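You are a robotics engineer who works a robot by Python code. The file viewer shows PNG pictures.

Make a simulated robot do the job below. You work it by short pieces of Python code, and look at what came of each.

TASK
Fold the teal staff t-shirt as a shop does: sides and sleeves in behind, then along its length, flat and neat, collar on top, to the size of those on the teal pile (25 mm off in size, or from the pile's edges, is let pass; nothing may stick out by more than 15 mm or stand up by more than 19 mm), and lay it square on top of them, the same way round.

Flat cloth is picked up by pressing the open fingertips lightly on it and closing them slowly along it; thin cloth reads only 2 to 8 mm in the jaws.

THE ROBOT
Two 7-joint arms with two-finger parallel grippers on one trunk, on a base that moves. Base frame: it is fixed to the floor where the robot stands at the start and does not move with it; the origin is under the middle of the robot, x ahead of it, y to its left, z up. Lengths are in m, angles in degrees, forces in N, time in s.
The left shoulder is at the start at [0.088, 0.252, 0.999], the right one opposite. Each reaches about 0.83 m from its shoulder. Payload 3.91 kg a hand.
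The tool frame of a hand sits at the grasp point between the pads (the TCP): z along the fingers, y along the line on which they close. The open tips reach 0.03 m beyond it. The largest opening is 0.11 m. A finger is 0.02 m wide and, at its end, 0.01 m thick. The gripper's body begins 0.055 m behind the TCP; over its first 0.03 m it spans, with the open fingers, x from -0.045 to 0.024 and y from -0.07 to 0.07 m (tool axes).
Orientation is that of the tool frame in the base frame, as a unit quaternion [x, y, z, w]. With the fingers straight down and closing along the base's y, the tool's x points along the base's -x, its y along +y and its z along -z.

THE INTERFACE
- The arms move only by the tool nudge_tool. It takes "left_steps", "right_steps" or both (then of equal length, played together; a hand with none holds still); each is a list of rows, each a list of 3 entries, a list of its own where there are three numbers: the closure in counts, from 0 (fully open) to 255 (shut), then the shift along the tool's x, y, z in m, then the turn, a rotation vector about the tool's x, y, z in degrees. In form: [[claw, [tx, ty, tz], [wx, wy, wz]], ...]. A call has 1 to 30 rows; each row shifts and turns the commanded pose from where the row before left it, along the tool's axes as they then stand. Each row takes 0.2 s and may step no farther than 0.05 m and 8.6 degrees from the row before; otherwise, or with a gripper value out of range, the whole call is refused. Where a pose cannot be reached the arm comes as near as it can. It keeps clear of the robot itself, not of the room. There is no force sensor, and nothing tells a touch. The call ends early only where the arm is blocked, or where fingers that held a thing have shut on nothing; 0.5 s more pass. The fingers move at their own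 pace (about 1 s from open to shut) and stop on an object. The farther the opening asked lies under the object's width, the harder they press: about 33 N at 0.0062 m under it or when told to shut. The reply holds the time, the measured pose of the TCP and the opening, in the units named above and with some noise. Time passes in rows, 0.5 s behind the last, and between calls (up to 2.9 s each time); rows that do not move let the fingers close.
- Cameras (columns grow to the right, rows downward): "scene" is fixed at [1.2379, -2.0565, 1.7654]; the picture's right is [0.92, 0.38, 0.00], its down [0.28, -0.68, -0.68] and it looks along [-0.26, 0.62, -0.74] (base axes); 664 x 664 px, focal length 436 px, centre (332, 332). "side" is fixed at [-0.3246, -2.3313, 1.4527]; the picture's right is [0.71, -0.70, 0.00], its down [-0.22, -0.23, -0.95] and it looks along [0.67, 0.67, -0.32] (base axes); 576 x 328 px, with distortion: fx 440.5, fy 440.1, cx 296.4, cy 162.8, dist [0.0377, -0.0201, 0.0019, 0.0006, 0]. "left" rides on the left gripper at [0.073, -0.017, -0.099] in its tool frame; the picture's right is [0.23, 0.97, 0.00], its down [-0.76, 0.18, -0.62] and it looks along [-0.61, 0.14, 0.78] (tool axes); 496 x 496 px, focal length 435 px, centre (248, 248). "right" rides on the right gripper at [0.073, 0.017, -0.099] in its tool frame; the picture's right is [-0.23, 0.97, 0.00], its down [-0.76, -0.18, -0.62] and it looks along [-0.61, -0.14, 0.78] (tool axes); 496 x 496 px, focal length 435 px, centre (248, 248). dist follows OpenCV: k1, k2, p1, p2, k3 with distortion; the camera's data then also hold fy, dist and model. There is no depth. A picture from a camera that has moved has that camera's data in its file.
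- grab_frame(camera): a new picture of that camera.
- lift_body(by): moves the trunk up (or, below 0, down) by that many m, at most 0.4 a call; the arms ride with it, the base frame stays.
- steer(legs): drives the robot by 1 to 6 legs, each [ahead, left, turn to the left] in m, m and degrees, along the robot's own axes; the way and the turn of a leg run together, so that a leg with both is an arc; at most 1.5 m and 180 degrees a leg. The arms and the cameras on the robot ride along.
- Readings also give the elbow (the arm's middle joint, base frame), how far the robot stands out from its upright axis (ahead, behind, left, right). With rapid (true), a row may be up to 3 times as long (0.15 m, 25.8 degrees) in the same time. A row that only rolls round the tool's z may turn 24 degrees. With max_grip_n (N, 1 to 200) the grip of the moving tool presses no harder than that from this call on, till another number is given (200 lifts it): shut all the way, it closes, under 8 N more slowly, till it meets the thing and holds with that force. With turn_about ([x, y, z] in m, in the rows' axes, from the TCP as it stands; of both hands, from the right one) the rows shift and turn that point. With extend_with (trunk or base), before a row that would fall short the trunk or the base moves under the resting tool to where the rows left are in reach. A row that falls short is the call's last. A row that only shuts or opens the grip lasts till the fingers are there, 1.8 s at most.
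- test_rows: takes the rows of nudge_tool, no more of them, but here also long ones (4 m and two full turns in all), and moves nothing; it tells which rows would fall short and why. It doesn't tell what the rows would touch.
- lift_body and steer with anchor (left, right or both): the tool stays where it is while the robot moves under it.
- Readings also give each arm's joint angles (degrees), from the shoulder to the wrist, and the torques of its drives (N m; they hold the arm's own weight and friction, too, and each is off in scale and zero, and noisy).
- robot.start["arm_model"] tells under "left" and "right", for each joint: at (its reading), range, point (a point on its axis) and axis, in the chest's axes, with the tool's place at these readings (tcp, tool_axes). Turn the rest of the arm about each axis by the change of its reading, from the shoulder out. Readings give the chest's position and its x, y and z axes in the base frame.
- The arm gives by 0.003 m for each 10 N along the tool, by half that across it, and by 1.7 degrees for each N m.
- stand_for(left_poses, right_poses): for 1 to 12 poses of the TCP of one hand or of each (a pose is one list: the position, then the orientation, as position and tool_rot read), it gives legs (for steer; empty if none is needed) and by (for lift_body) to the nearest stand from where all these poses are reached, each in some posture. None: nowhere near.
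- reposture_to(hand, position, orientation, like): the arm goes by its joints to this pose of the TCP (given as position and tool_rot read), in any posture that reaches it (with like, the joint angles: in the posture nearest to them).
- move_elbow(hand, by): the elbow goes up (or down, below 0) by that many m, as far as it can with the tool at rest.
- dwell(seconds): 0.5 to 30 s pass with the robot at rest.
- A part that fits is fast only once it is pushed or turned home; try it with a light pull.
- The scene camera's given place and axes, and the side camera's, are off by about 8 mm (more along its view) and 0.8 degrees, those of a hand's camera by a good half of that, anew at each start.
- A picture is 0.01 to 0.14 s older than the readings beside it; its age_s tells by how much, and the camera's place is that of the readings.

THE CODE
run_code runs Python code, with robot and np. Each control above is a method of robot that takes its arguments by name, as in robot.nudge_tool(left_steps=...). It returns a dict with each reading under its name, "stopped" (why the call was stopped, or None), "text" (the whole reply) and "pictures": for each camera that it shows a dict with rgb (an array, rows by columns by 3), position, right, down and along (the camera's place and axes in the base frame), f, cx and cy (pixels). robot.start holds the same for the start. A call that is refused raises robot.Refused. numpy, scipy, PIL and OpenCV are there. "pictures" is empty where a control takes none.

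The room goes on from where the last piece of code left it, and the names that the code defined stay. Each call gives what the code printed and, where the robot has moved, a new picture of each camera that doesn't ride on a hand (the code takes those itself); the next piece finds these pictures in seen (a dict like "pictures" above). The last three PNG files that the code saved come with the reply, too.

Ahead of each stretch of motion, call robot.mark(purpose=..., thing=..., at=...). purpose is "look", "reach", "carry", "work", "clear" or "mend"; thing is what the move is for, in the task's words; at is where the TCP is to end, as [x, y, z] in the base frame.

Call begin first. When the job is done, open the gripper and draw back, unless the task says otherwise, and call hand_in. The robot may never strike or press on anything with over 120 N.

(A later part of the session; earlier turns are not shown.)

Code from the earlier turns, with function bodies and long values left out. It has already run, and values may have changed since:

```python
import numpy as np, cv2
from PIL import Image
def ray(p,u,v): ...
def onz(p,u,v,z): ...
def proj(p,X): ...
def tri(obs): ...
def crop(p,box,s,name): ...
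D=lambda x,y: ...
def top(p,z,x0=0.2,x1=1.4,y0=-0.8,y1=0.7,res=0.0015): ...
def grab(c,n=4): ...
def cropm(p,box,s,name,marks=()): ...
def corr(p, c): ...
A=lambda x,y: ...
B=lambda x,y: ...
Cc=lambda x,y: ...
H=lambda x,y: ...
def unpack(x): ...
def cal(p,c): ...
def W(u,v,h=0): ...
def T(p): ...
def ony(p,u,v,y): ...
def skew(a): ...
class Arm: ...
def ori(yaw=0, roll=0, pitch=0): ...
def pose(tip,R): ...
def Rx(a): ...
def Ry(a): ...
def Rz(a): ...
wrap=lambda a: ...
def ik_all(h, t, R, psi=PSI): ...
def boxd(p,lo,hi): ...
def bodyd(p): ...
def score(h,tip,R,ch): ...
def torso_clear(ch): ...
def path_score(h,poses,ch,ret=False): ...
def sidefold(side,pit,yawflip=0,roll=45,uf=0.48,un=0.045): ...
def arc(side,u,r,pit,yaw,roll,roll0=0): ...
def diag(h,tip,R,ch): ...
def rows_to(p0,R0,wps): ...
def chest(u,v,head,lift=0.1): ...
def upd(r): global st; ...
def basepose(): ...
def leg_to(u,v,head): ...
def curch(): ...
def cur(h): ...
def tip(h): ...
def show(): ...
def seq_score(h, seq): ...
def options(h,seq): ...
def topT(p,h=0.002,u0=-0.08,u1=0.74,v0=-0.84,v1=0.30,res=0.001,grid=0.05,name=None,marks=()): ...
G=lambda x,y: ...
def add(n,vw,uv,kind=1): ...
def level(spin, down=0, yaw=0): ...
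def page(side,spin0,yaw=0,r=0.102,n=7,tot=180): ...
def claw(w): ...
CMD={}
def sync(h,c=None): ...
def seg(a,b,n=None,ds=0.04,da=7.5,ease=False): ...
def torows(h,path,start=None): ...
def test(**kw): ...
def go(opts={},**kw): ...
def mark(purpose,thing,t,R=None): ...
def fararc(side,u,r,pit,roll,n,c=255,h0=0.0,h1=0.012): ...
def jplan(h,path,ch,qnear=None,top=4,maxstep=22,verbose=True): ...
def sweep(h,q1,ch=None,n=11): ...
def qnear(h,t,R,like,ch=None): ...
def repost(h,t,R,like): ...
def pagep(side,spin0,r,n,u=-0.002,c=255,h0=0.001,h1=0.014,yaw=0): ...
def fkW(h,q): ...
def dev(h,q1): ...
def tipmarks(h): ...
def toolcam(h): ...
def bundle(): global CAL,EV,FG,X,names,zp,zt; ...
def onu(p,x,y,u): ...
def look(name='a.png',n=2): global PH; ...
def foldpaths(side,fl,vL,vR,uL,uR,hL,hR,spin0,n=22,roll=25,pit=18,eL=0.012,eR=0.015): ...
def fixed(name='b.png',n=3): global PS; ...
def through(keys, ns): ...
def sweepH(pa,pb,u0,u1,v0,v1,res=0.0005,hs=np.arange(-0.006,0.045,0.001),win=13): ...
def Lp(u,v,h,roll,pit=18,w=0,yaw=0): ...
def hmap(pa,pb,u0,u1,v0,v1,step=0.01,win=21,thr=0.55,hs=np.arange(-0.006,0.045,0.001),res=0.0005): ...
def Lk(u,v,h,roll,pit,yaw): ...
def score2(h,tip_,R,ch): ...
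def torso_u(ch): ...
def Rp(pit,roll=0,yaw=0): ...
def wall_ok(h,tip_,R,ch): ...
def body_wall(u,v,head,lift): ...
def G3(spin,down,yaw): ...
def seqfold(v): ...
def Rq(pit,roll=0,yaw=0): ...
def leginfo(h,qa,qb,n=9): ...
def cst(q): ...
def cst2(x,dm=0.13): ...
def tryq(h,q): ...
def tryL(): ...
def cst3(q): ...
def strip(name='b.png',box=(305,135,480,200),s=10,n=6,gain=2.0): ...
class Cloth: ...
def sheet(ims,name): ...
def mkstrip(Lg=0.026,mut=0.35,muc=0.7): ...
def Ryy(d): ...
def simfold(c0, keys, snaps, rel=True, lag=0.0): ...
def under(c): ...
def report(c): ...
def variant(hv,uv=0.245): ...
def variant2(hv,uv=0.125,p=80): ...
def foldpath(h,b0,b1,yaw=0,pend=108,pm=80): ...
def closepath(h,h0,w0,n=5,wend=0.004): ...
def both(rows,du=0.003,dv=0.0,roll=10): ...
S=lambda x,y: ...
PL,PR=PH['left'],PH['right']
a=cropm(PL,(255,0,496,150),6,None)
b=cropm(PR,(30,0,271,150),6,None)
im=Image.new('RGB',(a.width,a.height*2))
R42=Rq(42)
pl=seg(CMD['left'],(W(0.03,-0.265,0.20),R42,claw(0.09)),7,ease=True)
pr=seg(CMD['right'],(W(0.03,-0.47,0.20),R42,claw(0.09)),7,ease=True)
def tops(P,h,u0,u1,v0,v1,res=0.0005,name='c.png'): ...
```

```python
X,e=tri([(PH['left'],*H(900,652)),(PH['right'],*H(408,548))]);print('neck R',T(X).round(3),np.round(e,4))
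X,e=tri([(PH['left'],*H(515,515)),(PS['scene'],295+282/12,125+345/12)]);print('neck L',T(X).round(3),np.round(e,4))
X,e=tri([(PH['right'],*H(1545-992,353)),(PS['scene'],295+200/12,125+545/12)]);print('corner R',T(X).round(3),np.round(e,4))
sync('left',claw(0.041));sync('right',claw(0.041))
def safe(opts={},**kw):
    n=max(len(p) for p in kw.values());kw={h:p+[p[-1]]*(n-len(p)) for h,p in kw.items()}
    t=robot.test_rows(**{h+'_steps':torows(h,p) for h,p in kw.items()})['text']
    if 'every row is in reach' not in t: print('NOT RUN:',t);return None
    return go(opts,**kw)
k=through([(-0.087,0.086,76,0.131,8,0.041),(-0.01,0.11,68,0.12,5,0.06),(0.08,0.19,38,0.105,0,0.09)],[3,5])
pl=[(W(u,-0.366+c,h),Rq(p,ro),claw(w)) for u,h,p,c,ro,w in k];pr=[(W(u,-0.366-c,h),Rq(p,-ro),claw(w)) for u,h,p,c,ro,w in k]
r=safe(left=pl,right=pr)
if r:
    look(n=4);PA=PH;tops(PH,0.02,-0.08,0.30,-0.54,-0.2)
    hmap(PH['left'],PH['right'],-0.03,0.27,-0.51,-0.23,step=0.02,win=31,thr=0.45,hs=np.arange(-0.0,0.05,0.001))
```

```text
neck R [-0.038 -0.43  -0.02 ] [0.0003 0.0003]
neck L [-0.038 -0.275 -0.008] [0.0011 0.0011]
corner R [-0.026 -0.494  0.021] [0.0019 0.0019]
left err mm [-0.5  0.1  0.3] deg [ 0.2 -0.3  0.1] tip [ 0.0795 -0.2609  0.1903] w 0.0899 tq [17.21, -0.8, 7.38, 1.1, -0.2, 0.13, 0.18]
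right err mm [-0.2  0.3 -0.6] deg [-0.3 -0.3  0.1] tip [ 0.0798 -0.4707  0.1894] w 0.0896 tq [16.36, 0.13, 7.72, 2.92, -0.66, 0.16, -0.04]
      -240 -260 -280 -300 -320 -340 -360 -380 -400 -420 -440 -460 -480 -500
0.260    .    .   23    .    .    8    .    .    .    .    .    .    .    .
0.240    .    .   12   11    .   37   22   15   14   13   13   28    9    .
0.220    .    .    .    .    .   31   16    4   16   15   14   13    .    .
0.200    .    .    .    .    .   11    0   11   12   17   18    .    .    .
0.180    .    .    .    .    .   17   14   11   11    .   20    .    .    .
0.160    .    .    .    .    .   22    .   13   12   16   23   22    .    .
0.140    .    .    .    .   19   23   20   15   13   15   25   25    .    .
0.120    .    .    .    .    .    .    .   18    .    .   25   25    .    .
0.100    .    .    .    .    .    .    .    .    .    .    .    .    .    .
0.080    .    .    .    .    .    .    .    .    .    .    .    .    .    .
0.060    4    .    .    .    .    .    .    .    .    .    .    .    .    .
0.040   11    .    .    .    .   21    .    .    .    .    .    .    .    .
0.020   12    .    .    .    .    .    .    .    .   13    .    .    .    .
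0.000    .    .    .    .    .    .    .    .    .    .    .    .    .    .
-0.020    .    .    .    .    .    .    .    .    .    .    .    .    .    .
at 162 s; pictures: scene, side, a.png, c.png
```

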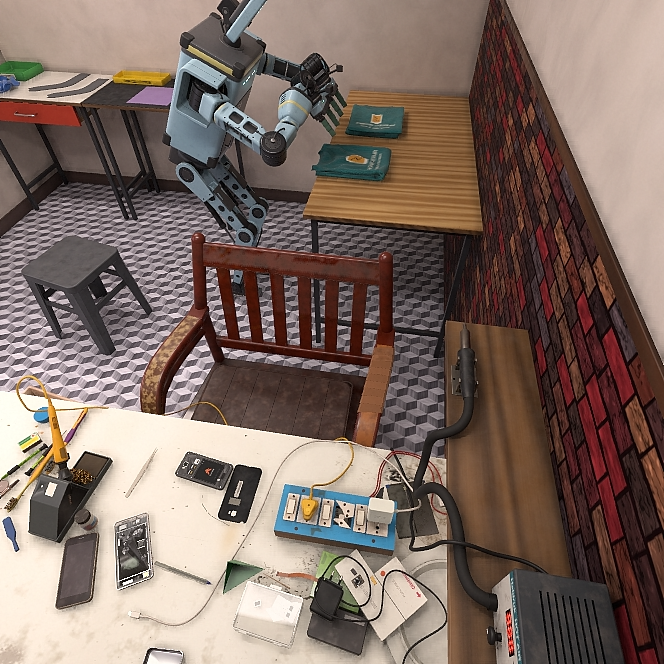

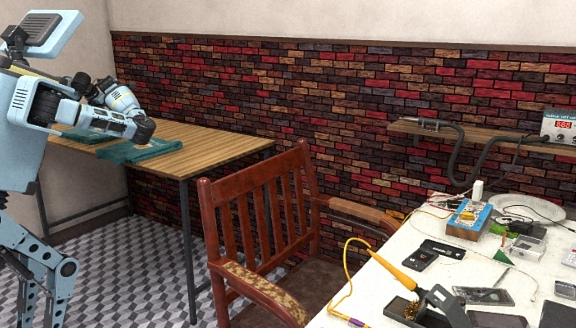

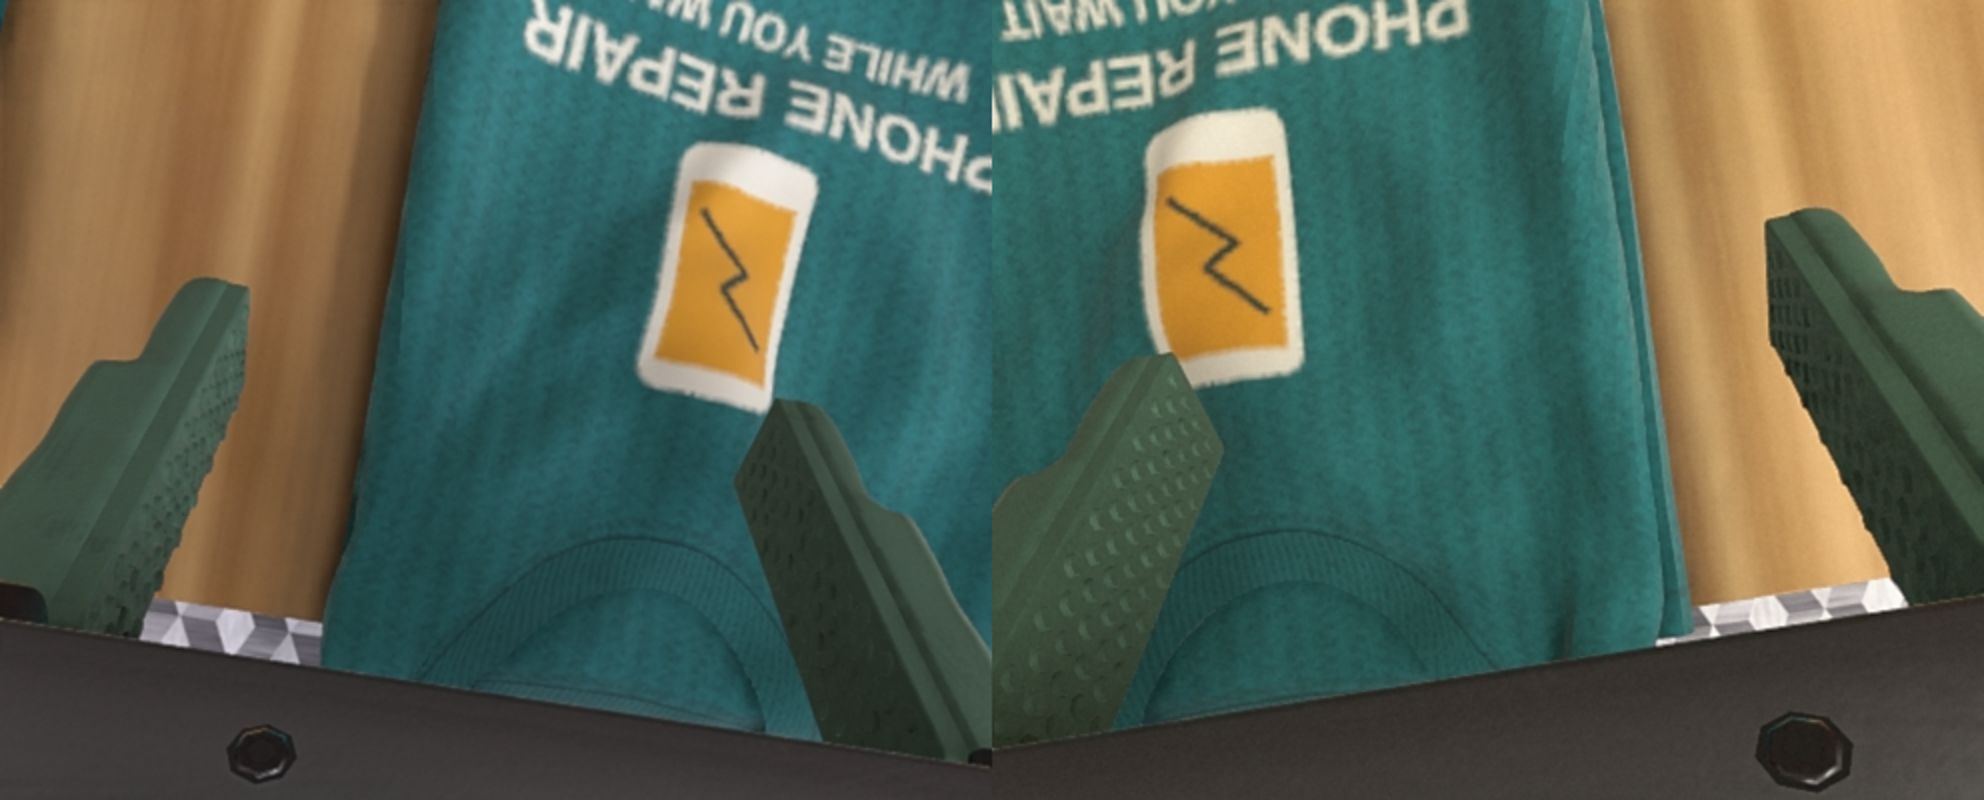

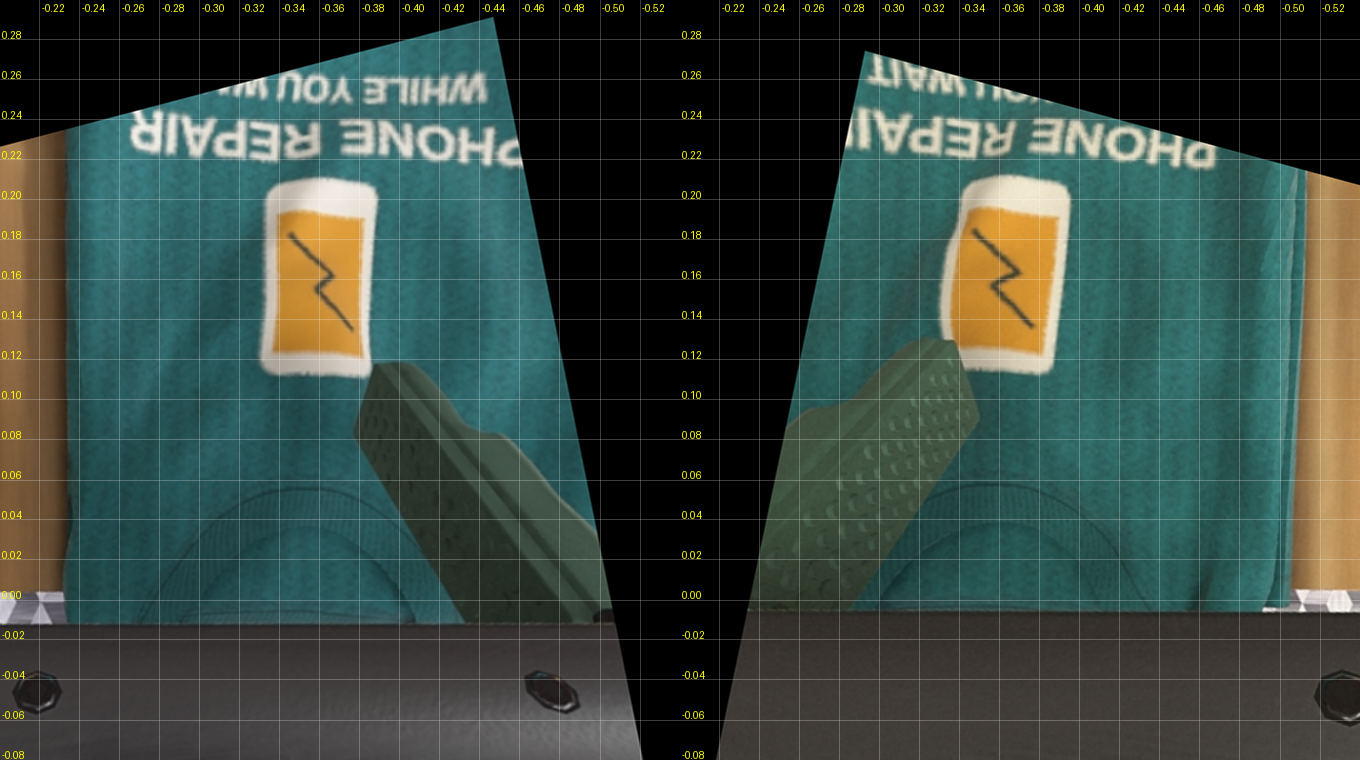

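```python
R45=Rq(45)
pl=seg(CMD['left'],(W(0.245,-0.27,0.15),R45,claw(0.09)),5,ease=True);pr=seg(CMD['right'],(W(0.245,-0.465,0.15),R45,claw(0.09)),5,ease=True)
r=safe(left=pl,right=pr)
look(n=6);PB=PH;tops(PH,0.03,0.12,0.36,-0.54,-0.2,0.0004)
hmap(PH['left'],PH['right'],0.17,0.32,-0.51,-0.23,step=0.01,win=25,thr=0.4,hs=np.arange(-0.0,0.055,0.001))
```

```text
left err mm [-0.8  0.4 -0.2] deg [ 0.5 -0.3  0.1] tip [ 0.2442 -0.2696  0.1498] w 0.0899 tq [20.45, -0.9, 7.46, 2.44, -0.33, 0.47, 0.21]
right err mm [-0.2 -1.4 -1.3] deg [-0.2 -0.1  0.2] tip [ 0.2448 -0.4664  0.1487] w 0.0896 tq [19.29, -0.42, 8.4, 4.44, -0.75, 0.46, 0.04]
      -235 -245 -255 -265 -275 -285 -295 -305 -315 -325 -335 -345 -355 -365 -375 -385 -395 -405 -415 -425 -435 -445 -455 -465 -475 -485 -495 -505
0.315    .    .    .    .    .    .    .   28   35    .   38   37   15   15   35    8    0    5    0   54   53   30    .    .    .    .    .    .
0.305    .    .    .    .    .    .    .    .    .   39   38   39   18   17   30   16   15   36   44   42   54   39    .    .    .    .    .    .
0.295    .    .    .    .    .    .    .    .    .   51   51   40   18   17   39   51   41   54   53   45   34   28    .    .    .    .    .    .
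0.285    .    .    .    .    .    .    .    .    .    .    .    .    .    .    .    .    .   28   15   20    5    5   38    .    .    .    .    .
0.275    .    .    .    .    .    .    .    .    2    3    .    .    9    9    .    .    .    .   44    .    4    .    .    .    .    .    .    .
0.265    .    .    .    .    .   37   37    .    .   26   44    .    7    6   14    .    .   52   53   43   32   16    .    .    .    .    .    .
0.255    .    .    .   14    .    .   44    .    7    7    .    7    6    6   14    .   46   54   50    .    .   17   43    .    .    .    .    .
0.245    .    .    .    .    .    .    7   21    .    0    .    6    8    9   11    6    .    .   51   36    .    .   42    .    .    .    .    .
0.235    .    .    .   10   30   30    .    .    .    .    .    7   30   11   14   14    .    .    .    .   48   50   39   21   22    .    .    .
0.225    .    .    .    .    .   30   15   29    .    .    8    8   52   13   15   16    7    .   35   49    .    .    .   23   22    6    .    .
0.215    .    .    .    .    .    .    .    .    .    .   12   14   31    0    0   10    .    .   36    .    .   43   43    .   23    .    .    .
0.205    .    .    .    .    .    .    .    .    .   10   11   12    0    0    2   12   12   25    .    .    .    .    .    .   13    .    .    .
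0.195    .    .    5    .    .    .   54   32    .   11   11   13    4    0    6   11   11   33    .    .    .    .    .    7    .    .    .    .
0.185    .    .    .    .    .    .    .    .    .   12    .    .    .    .    .    .   11    .    .    .    .    .    .    .    .    .    .    .
0.175    .    .    .    .    .    .    .    .    .    .    .    .    .    .    .    .    .    .    .    .    .    .    .    .    .    .    .    .
at 164 s; pictures: scene, side, a.png, c.png
```

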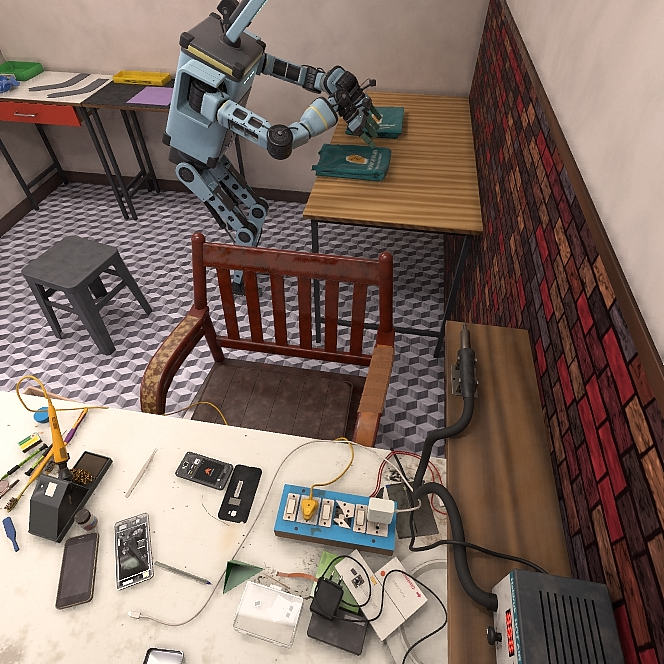

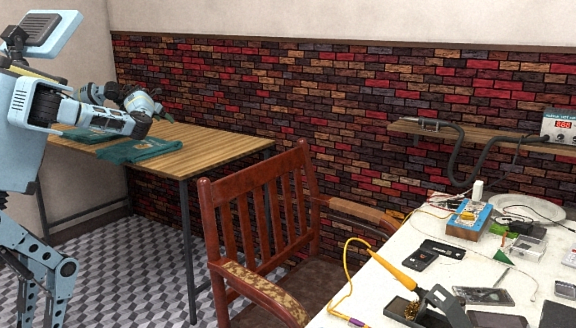

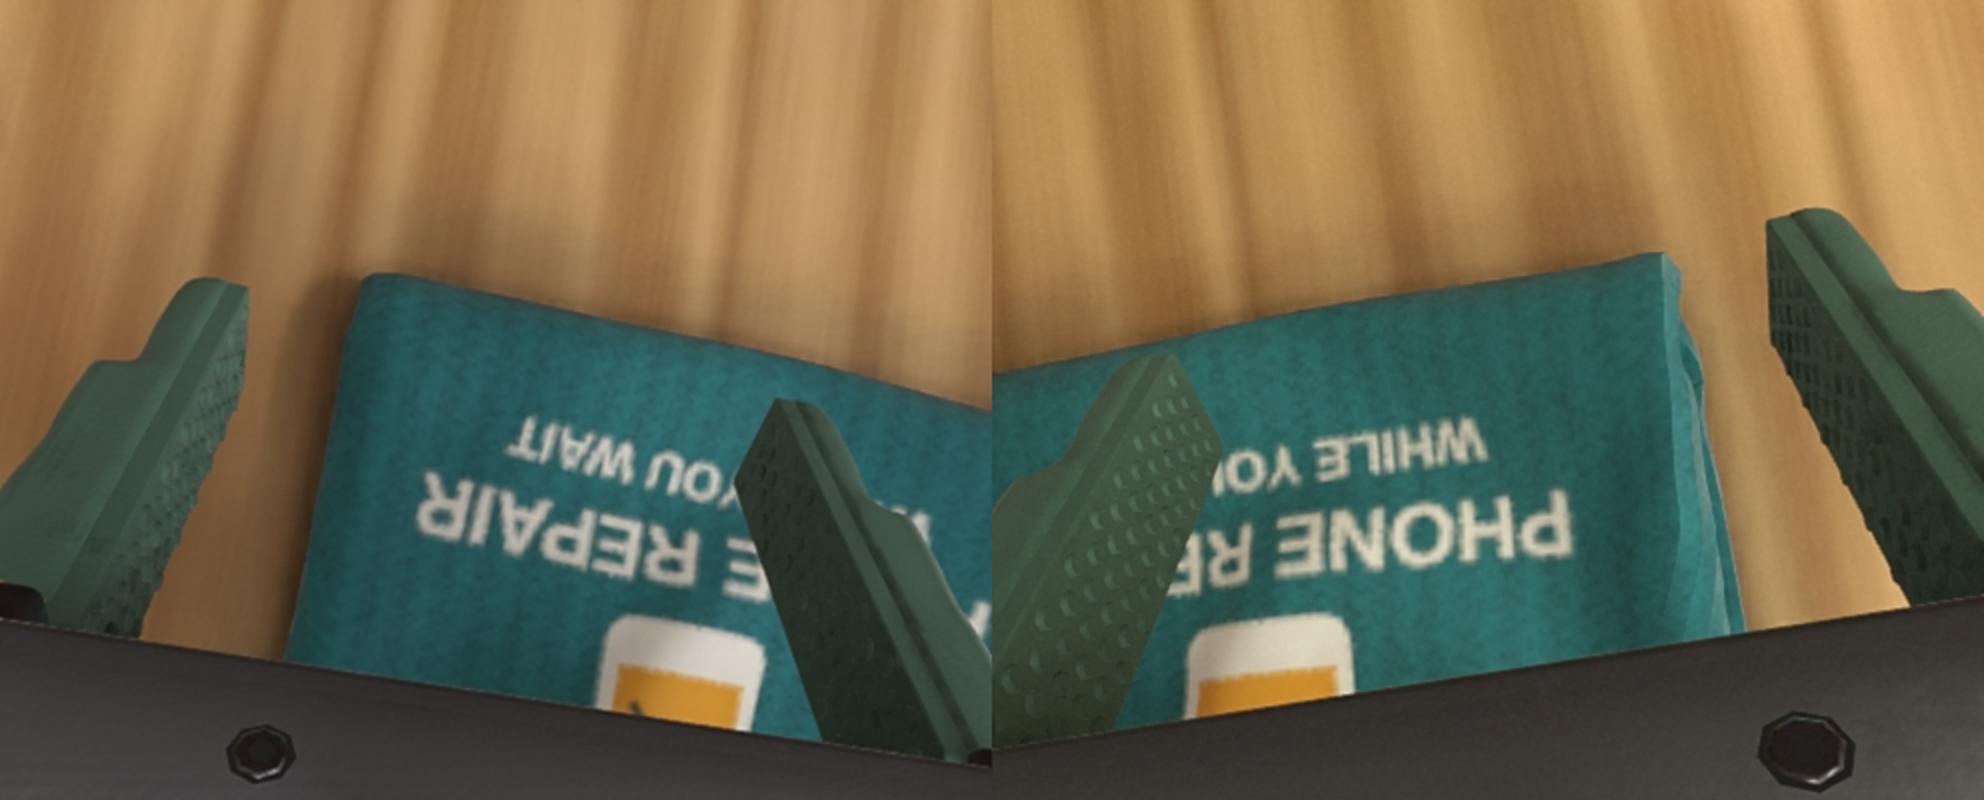

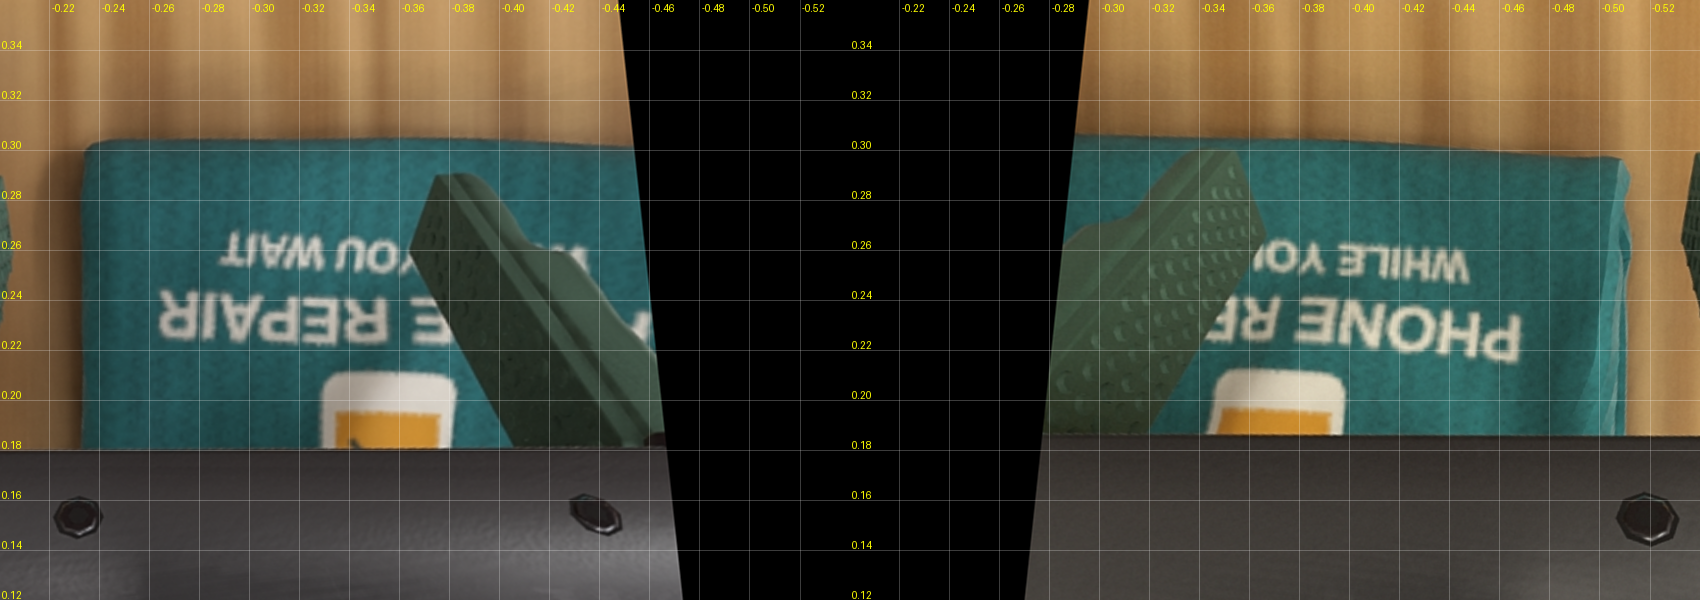

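```python
mark('work','fold of the teal t-shirt',W(0.303,-0.247,0.01),R45)
def patpath(h,u,v,hz,R,n=4,c=255,top=0.055):
    a=(W(u,v,top),R,c);return seg(CMD[h],a,n,ease=True)+seg(a,(W(u,v,hz+0.012),R,c),2)+[(W(u,v,hz),R,c)]*2
pl=patpath('left',0.304,-0.247,0.011,R45);pr=patpath('right',0.295,-0.494,0.011,R45)
r=safe(left=pl,right=pr);look();strip(box=(295,125,420,200),s=12);
```

```text
left err mm [-0.8 -0.9  3.8] deg [-0.1  0.2  0.2] tip [ 0.3032 -0.2479  0.0148] w 0.0 tq [16.89, -0.59, 3.93, 0.67, 0.35, -0.41, 0.12]
right err mm [-1.3 -1.   0.4] deg [-0.2 -0.1  0.3] tip [ 0.2937 -0.495   0.0114] w 0.0 tq [18.35, -0.24, 6.04, 4.53, -0.42, 0.15, 0.04]
at 166 s; pictures: scene, side, a.png, b.png
```

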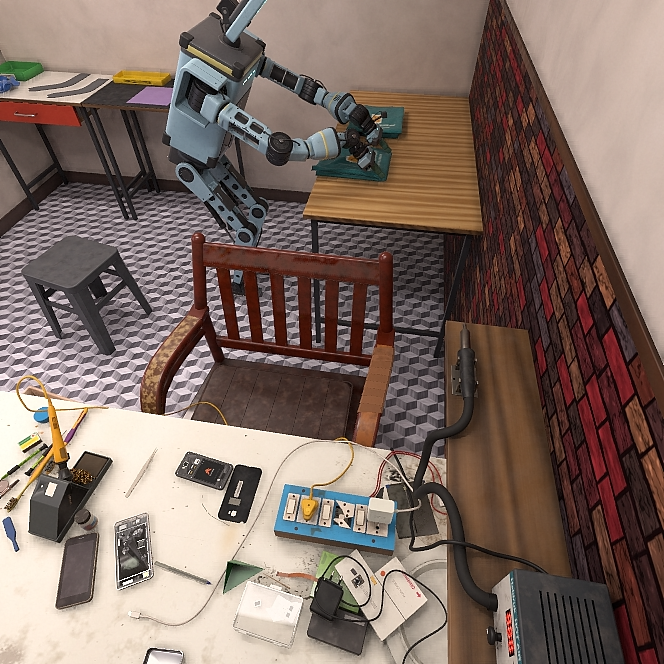

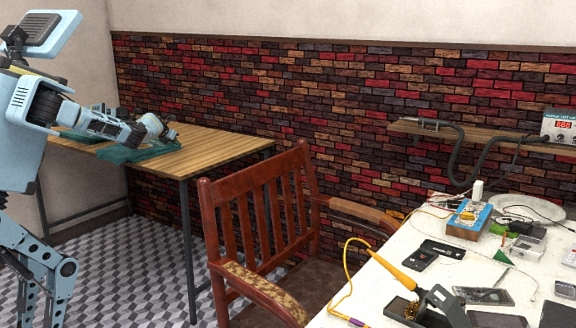

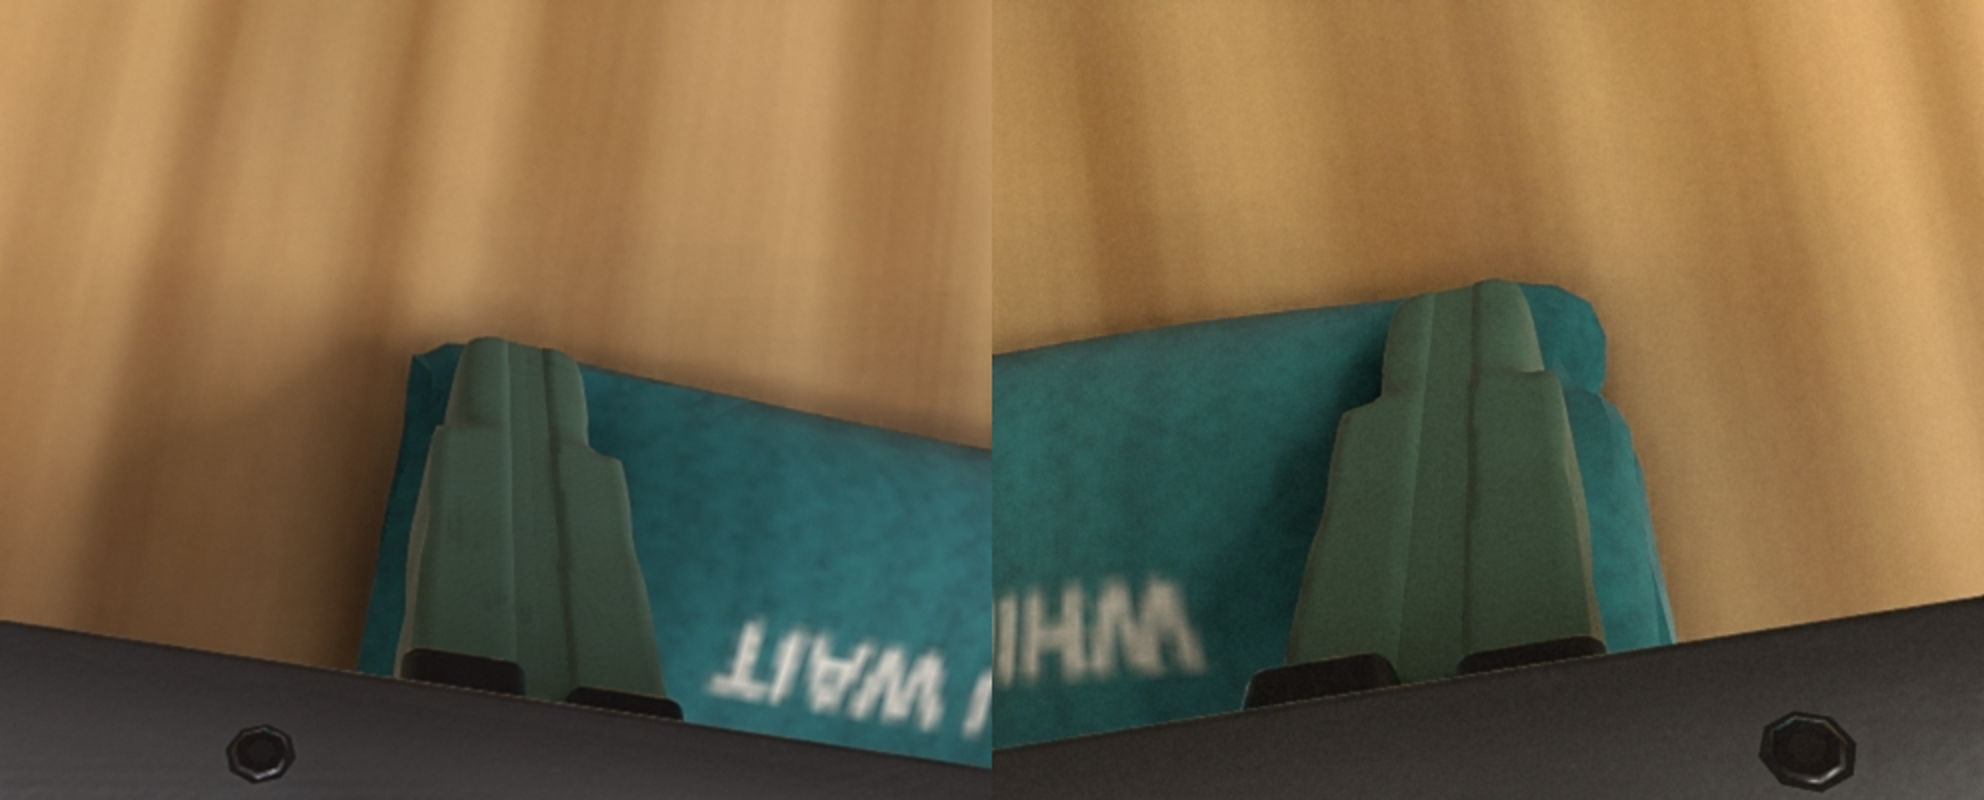

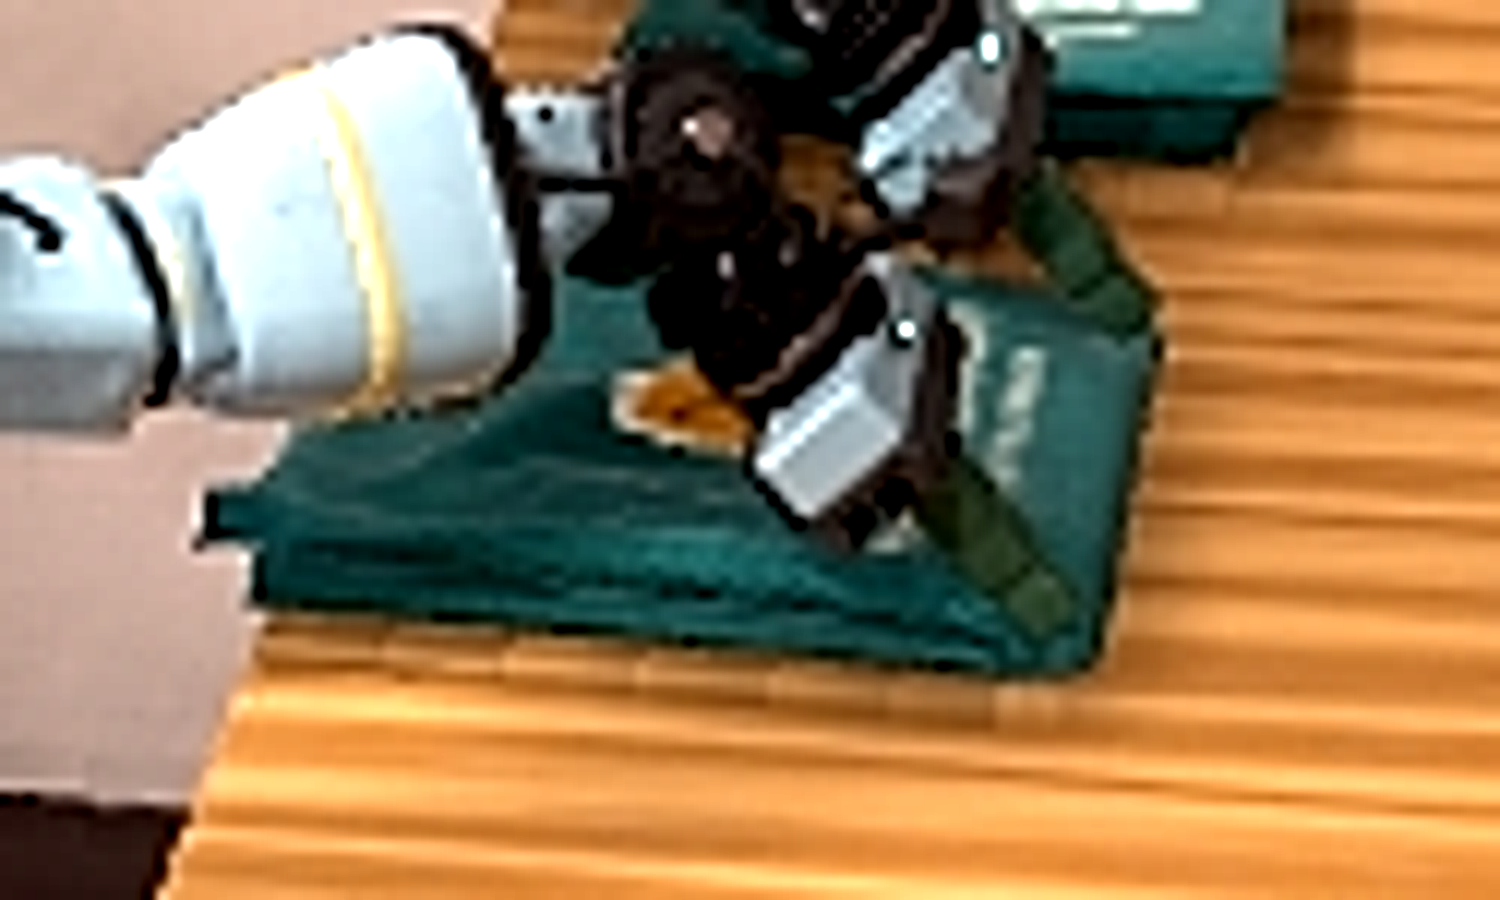

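```python
mark('work','teal t-shirt',W(0.284,-0.247,0.01),R45)
ps0=cal(grab('scene',8),'scene')
pl=[(W(0.304,-0.247,0.007),R45,255)]*3+seg((W(0.304,-0.247,0.010),R45,255),(W(0.293,-0.247,0.012),R45,255),3)
pr=[(W(0.295,-0.494,0.003),R45,255)]*3+seg((W(0.295,-0.494,0.006),R45,255),(W(0.284,-0.494,0.008),R45,255),3)
r=safe(left=pl,right=pr);look();ps1=strip(box=(295,125,420,200),s=12);
def cmp2(pa,pb,box,s,name):
    ims=[Image.fromarray(np.clip((np.asarray(cropm(p,box,s,None)).astype(float)-20)*2,0,255).astype(np.uint8)) for p in (pa,pb)]
    sheet([[ims[0]],[ims[1]]],name)
cmp2(ps0,ps1,(305,152,395,186),16,'c.png')
```

```text
left err mm [0.5 0.4 2.9] deg [0.1 0.3 0.1] tip [ 0.2935 -0.2466  0.0149] w 0.0 tq [17.04, -1.06, 4.35, 1.41, 0.53, -0.37, 0.1]
right err mm [ 0.6 -1.   2.2] deg [-0.2  0.3  0.3] tip [ 0.2846 -0.495   0.0102] w 0.0 tq [16.18, 0.01, 5.99, 4.05, 0.1, -0.3, -0.03]
at 167 s; pictures: scene, side, a.png, b.png, c.png
```

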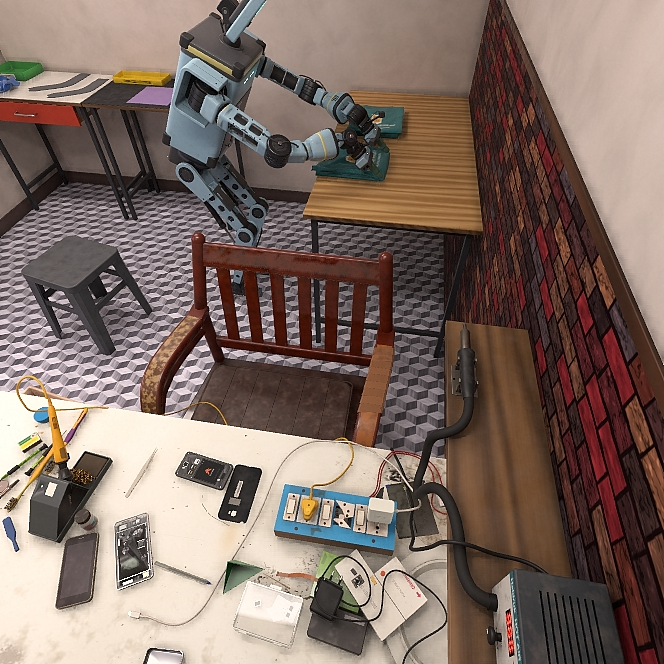

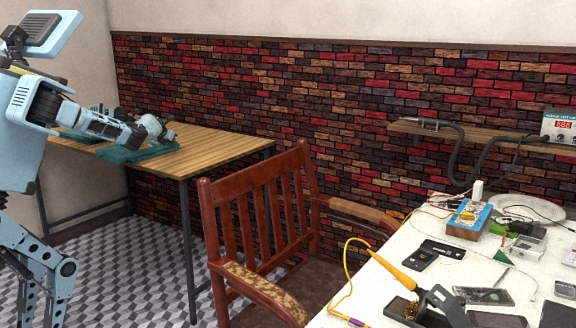

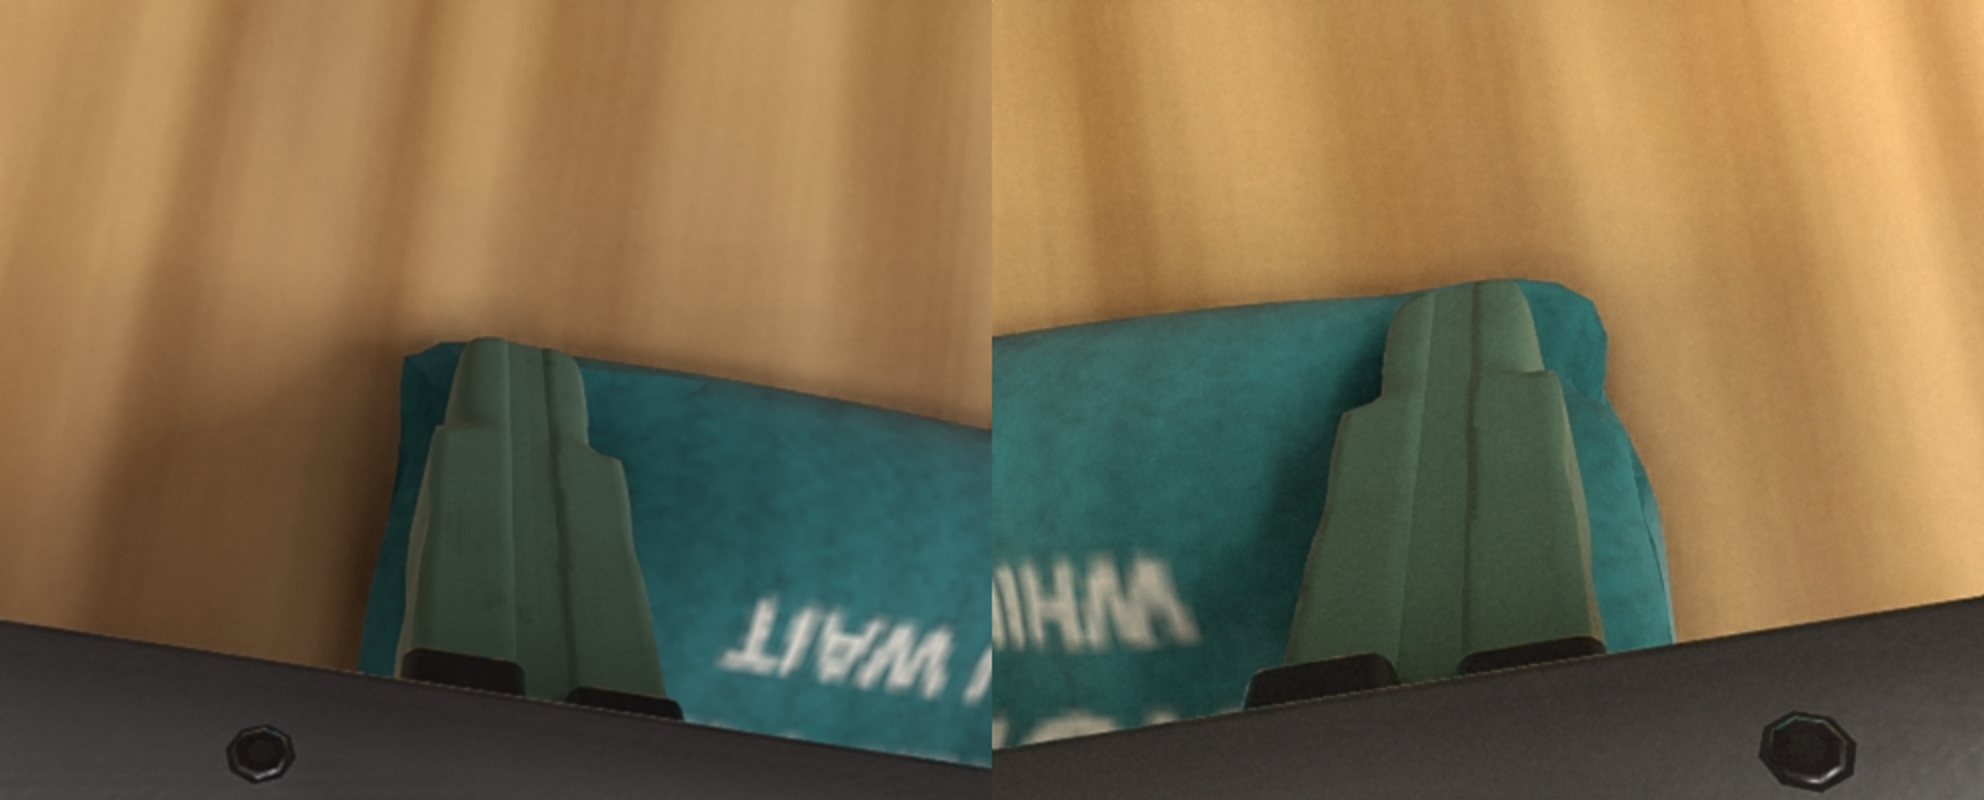

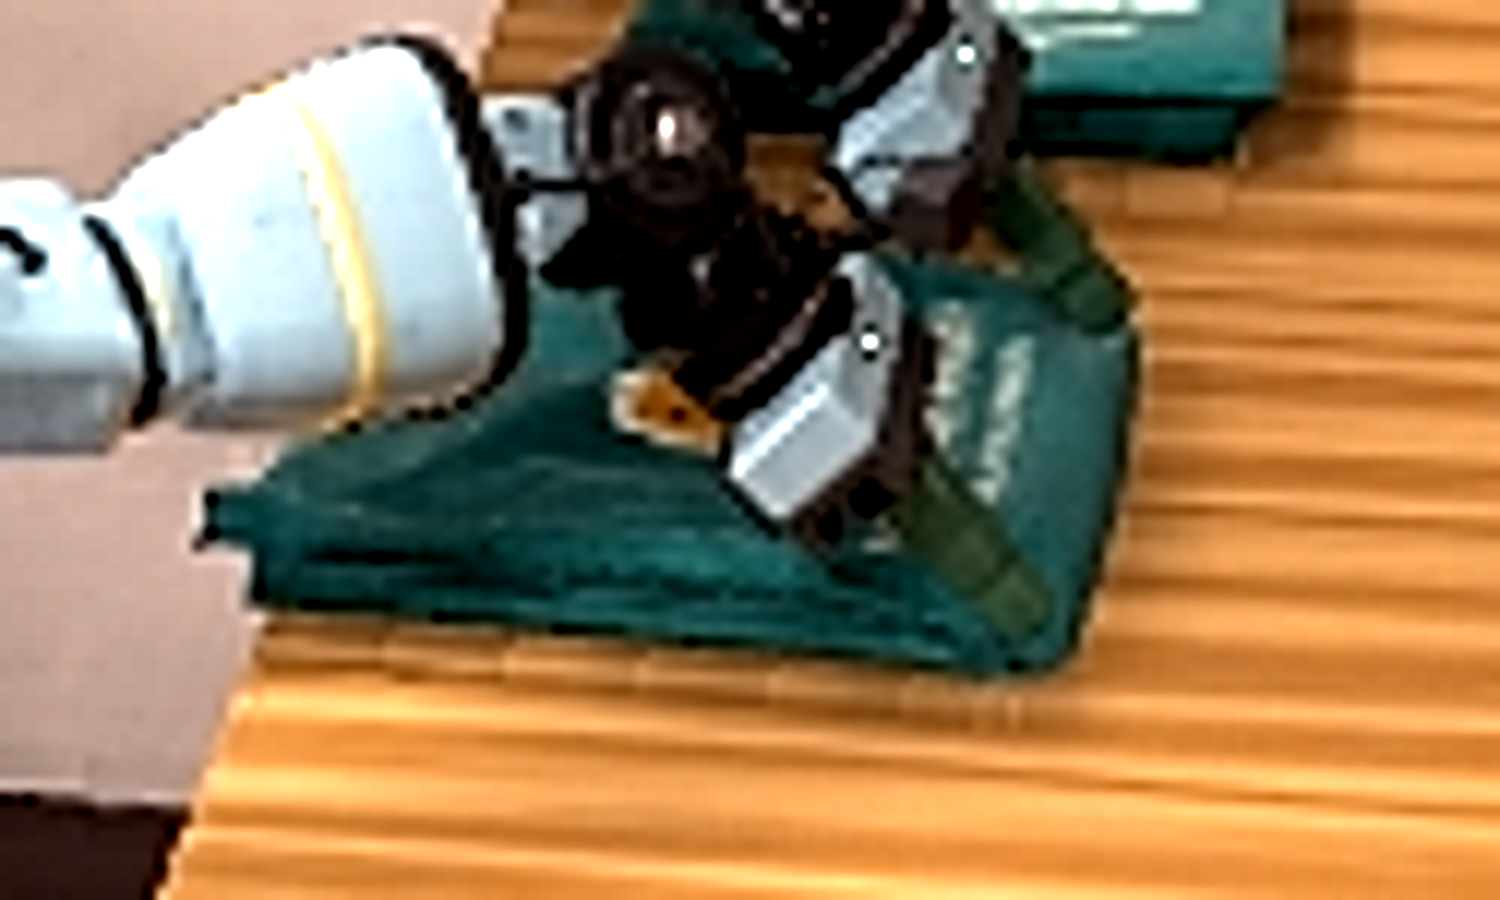

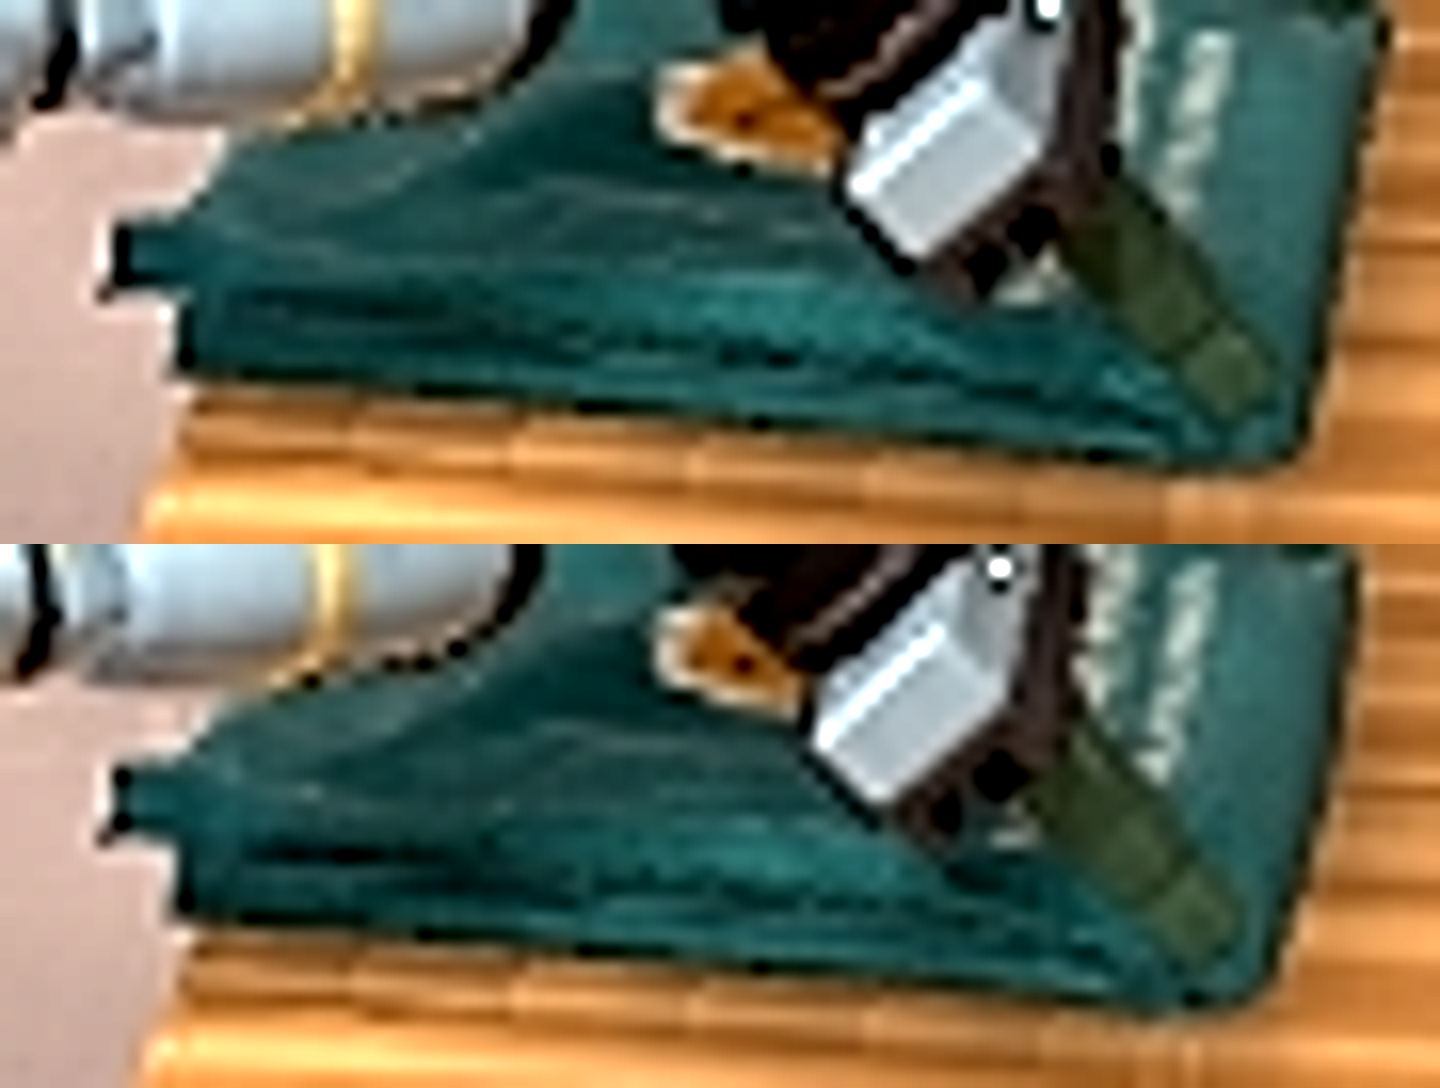

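```python
mark('mend','fold of the teal t-shirt',W(0.305,-0.247,0.01),R45)
pl=seg(CMD['left'],(W(0.306,-0.247,0.011),R45,255),3)+[(W(0.305,-0.247,0.006),R45,255)]*3+[(W(0.304,-0.247,0.016),R45,255),(W(0.304,-0.247,0.04),R45,255),(W(0.295,-0.25,0.07),R45,255)]
pr=seg(CMD['right'],(W(0.297,-0.494,0.007),R45,255),3)+[(W(0.296,-0.494,0.002),R45,255)]*3+[(W(0.295,-0.494,0.012),R45,255),(W(0.295,-0.494,0.04),R45,255),(W(0.285,-0.492,0.075),R45,255)]
r=safe(left=pl,right=pr);look();ps2=strip(box=(295,125,420,200),s=12);fixed('c.png')
```

```text
left err mm [-0.5  1.6  0.1] deg [ 0.2 -0.1  0.2] tip [ 0.2945 -0.2484  0.0701] w 0.0 tq [21.99, -1.59, 6.54, 2.84, -0.15, 0.53, 0.06]
right err mm [-0.6 -1.6 -0.7] deg [-0.2 -0.2  0.3] tip [ 0.2844 -0.4936  0.0743] w 0.0 tq [20.46, -1.34, 7.93, 4.79, -0.5, 0.37, -0.04]
at 170 s; pictures: scene, side, a.png, b.png, c.png
```

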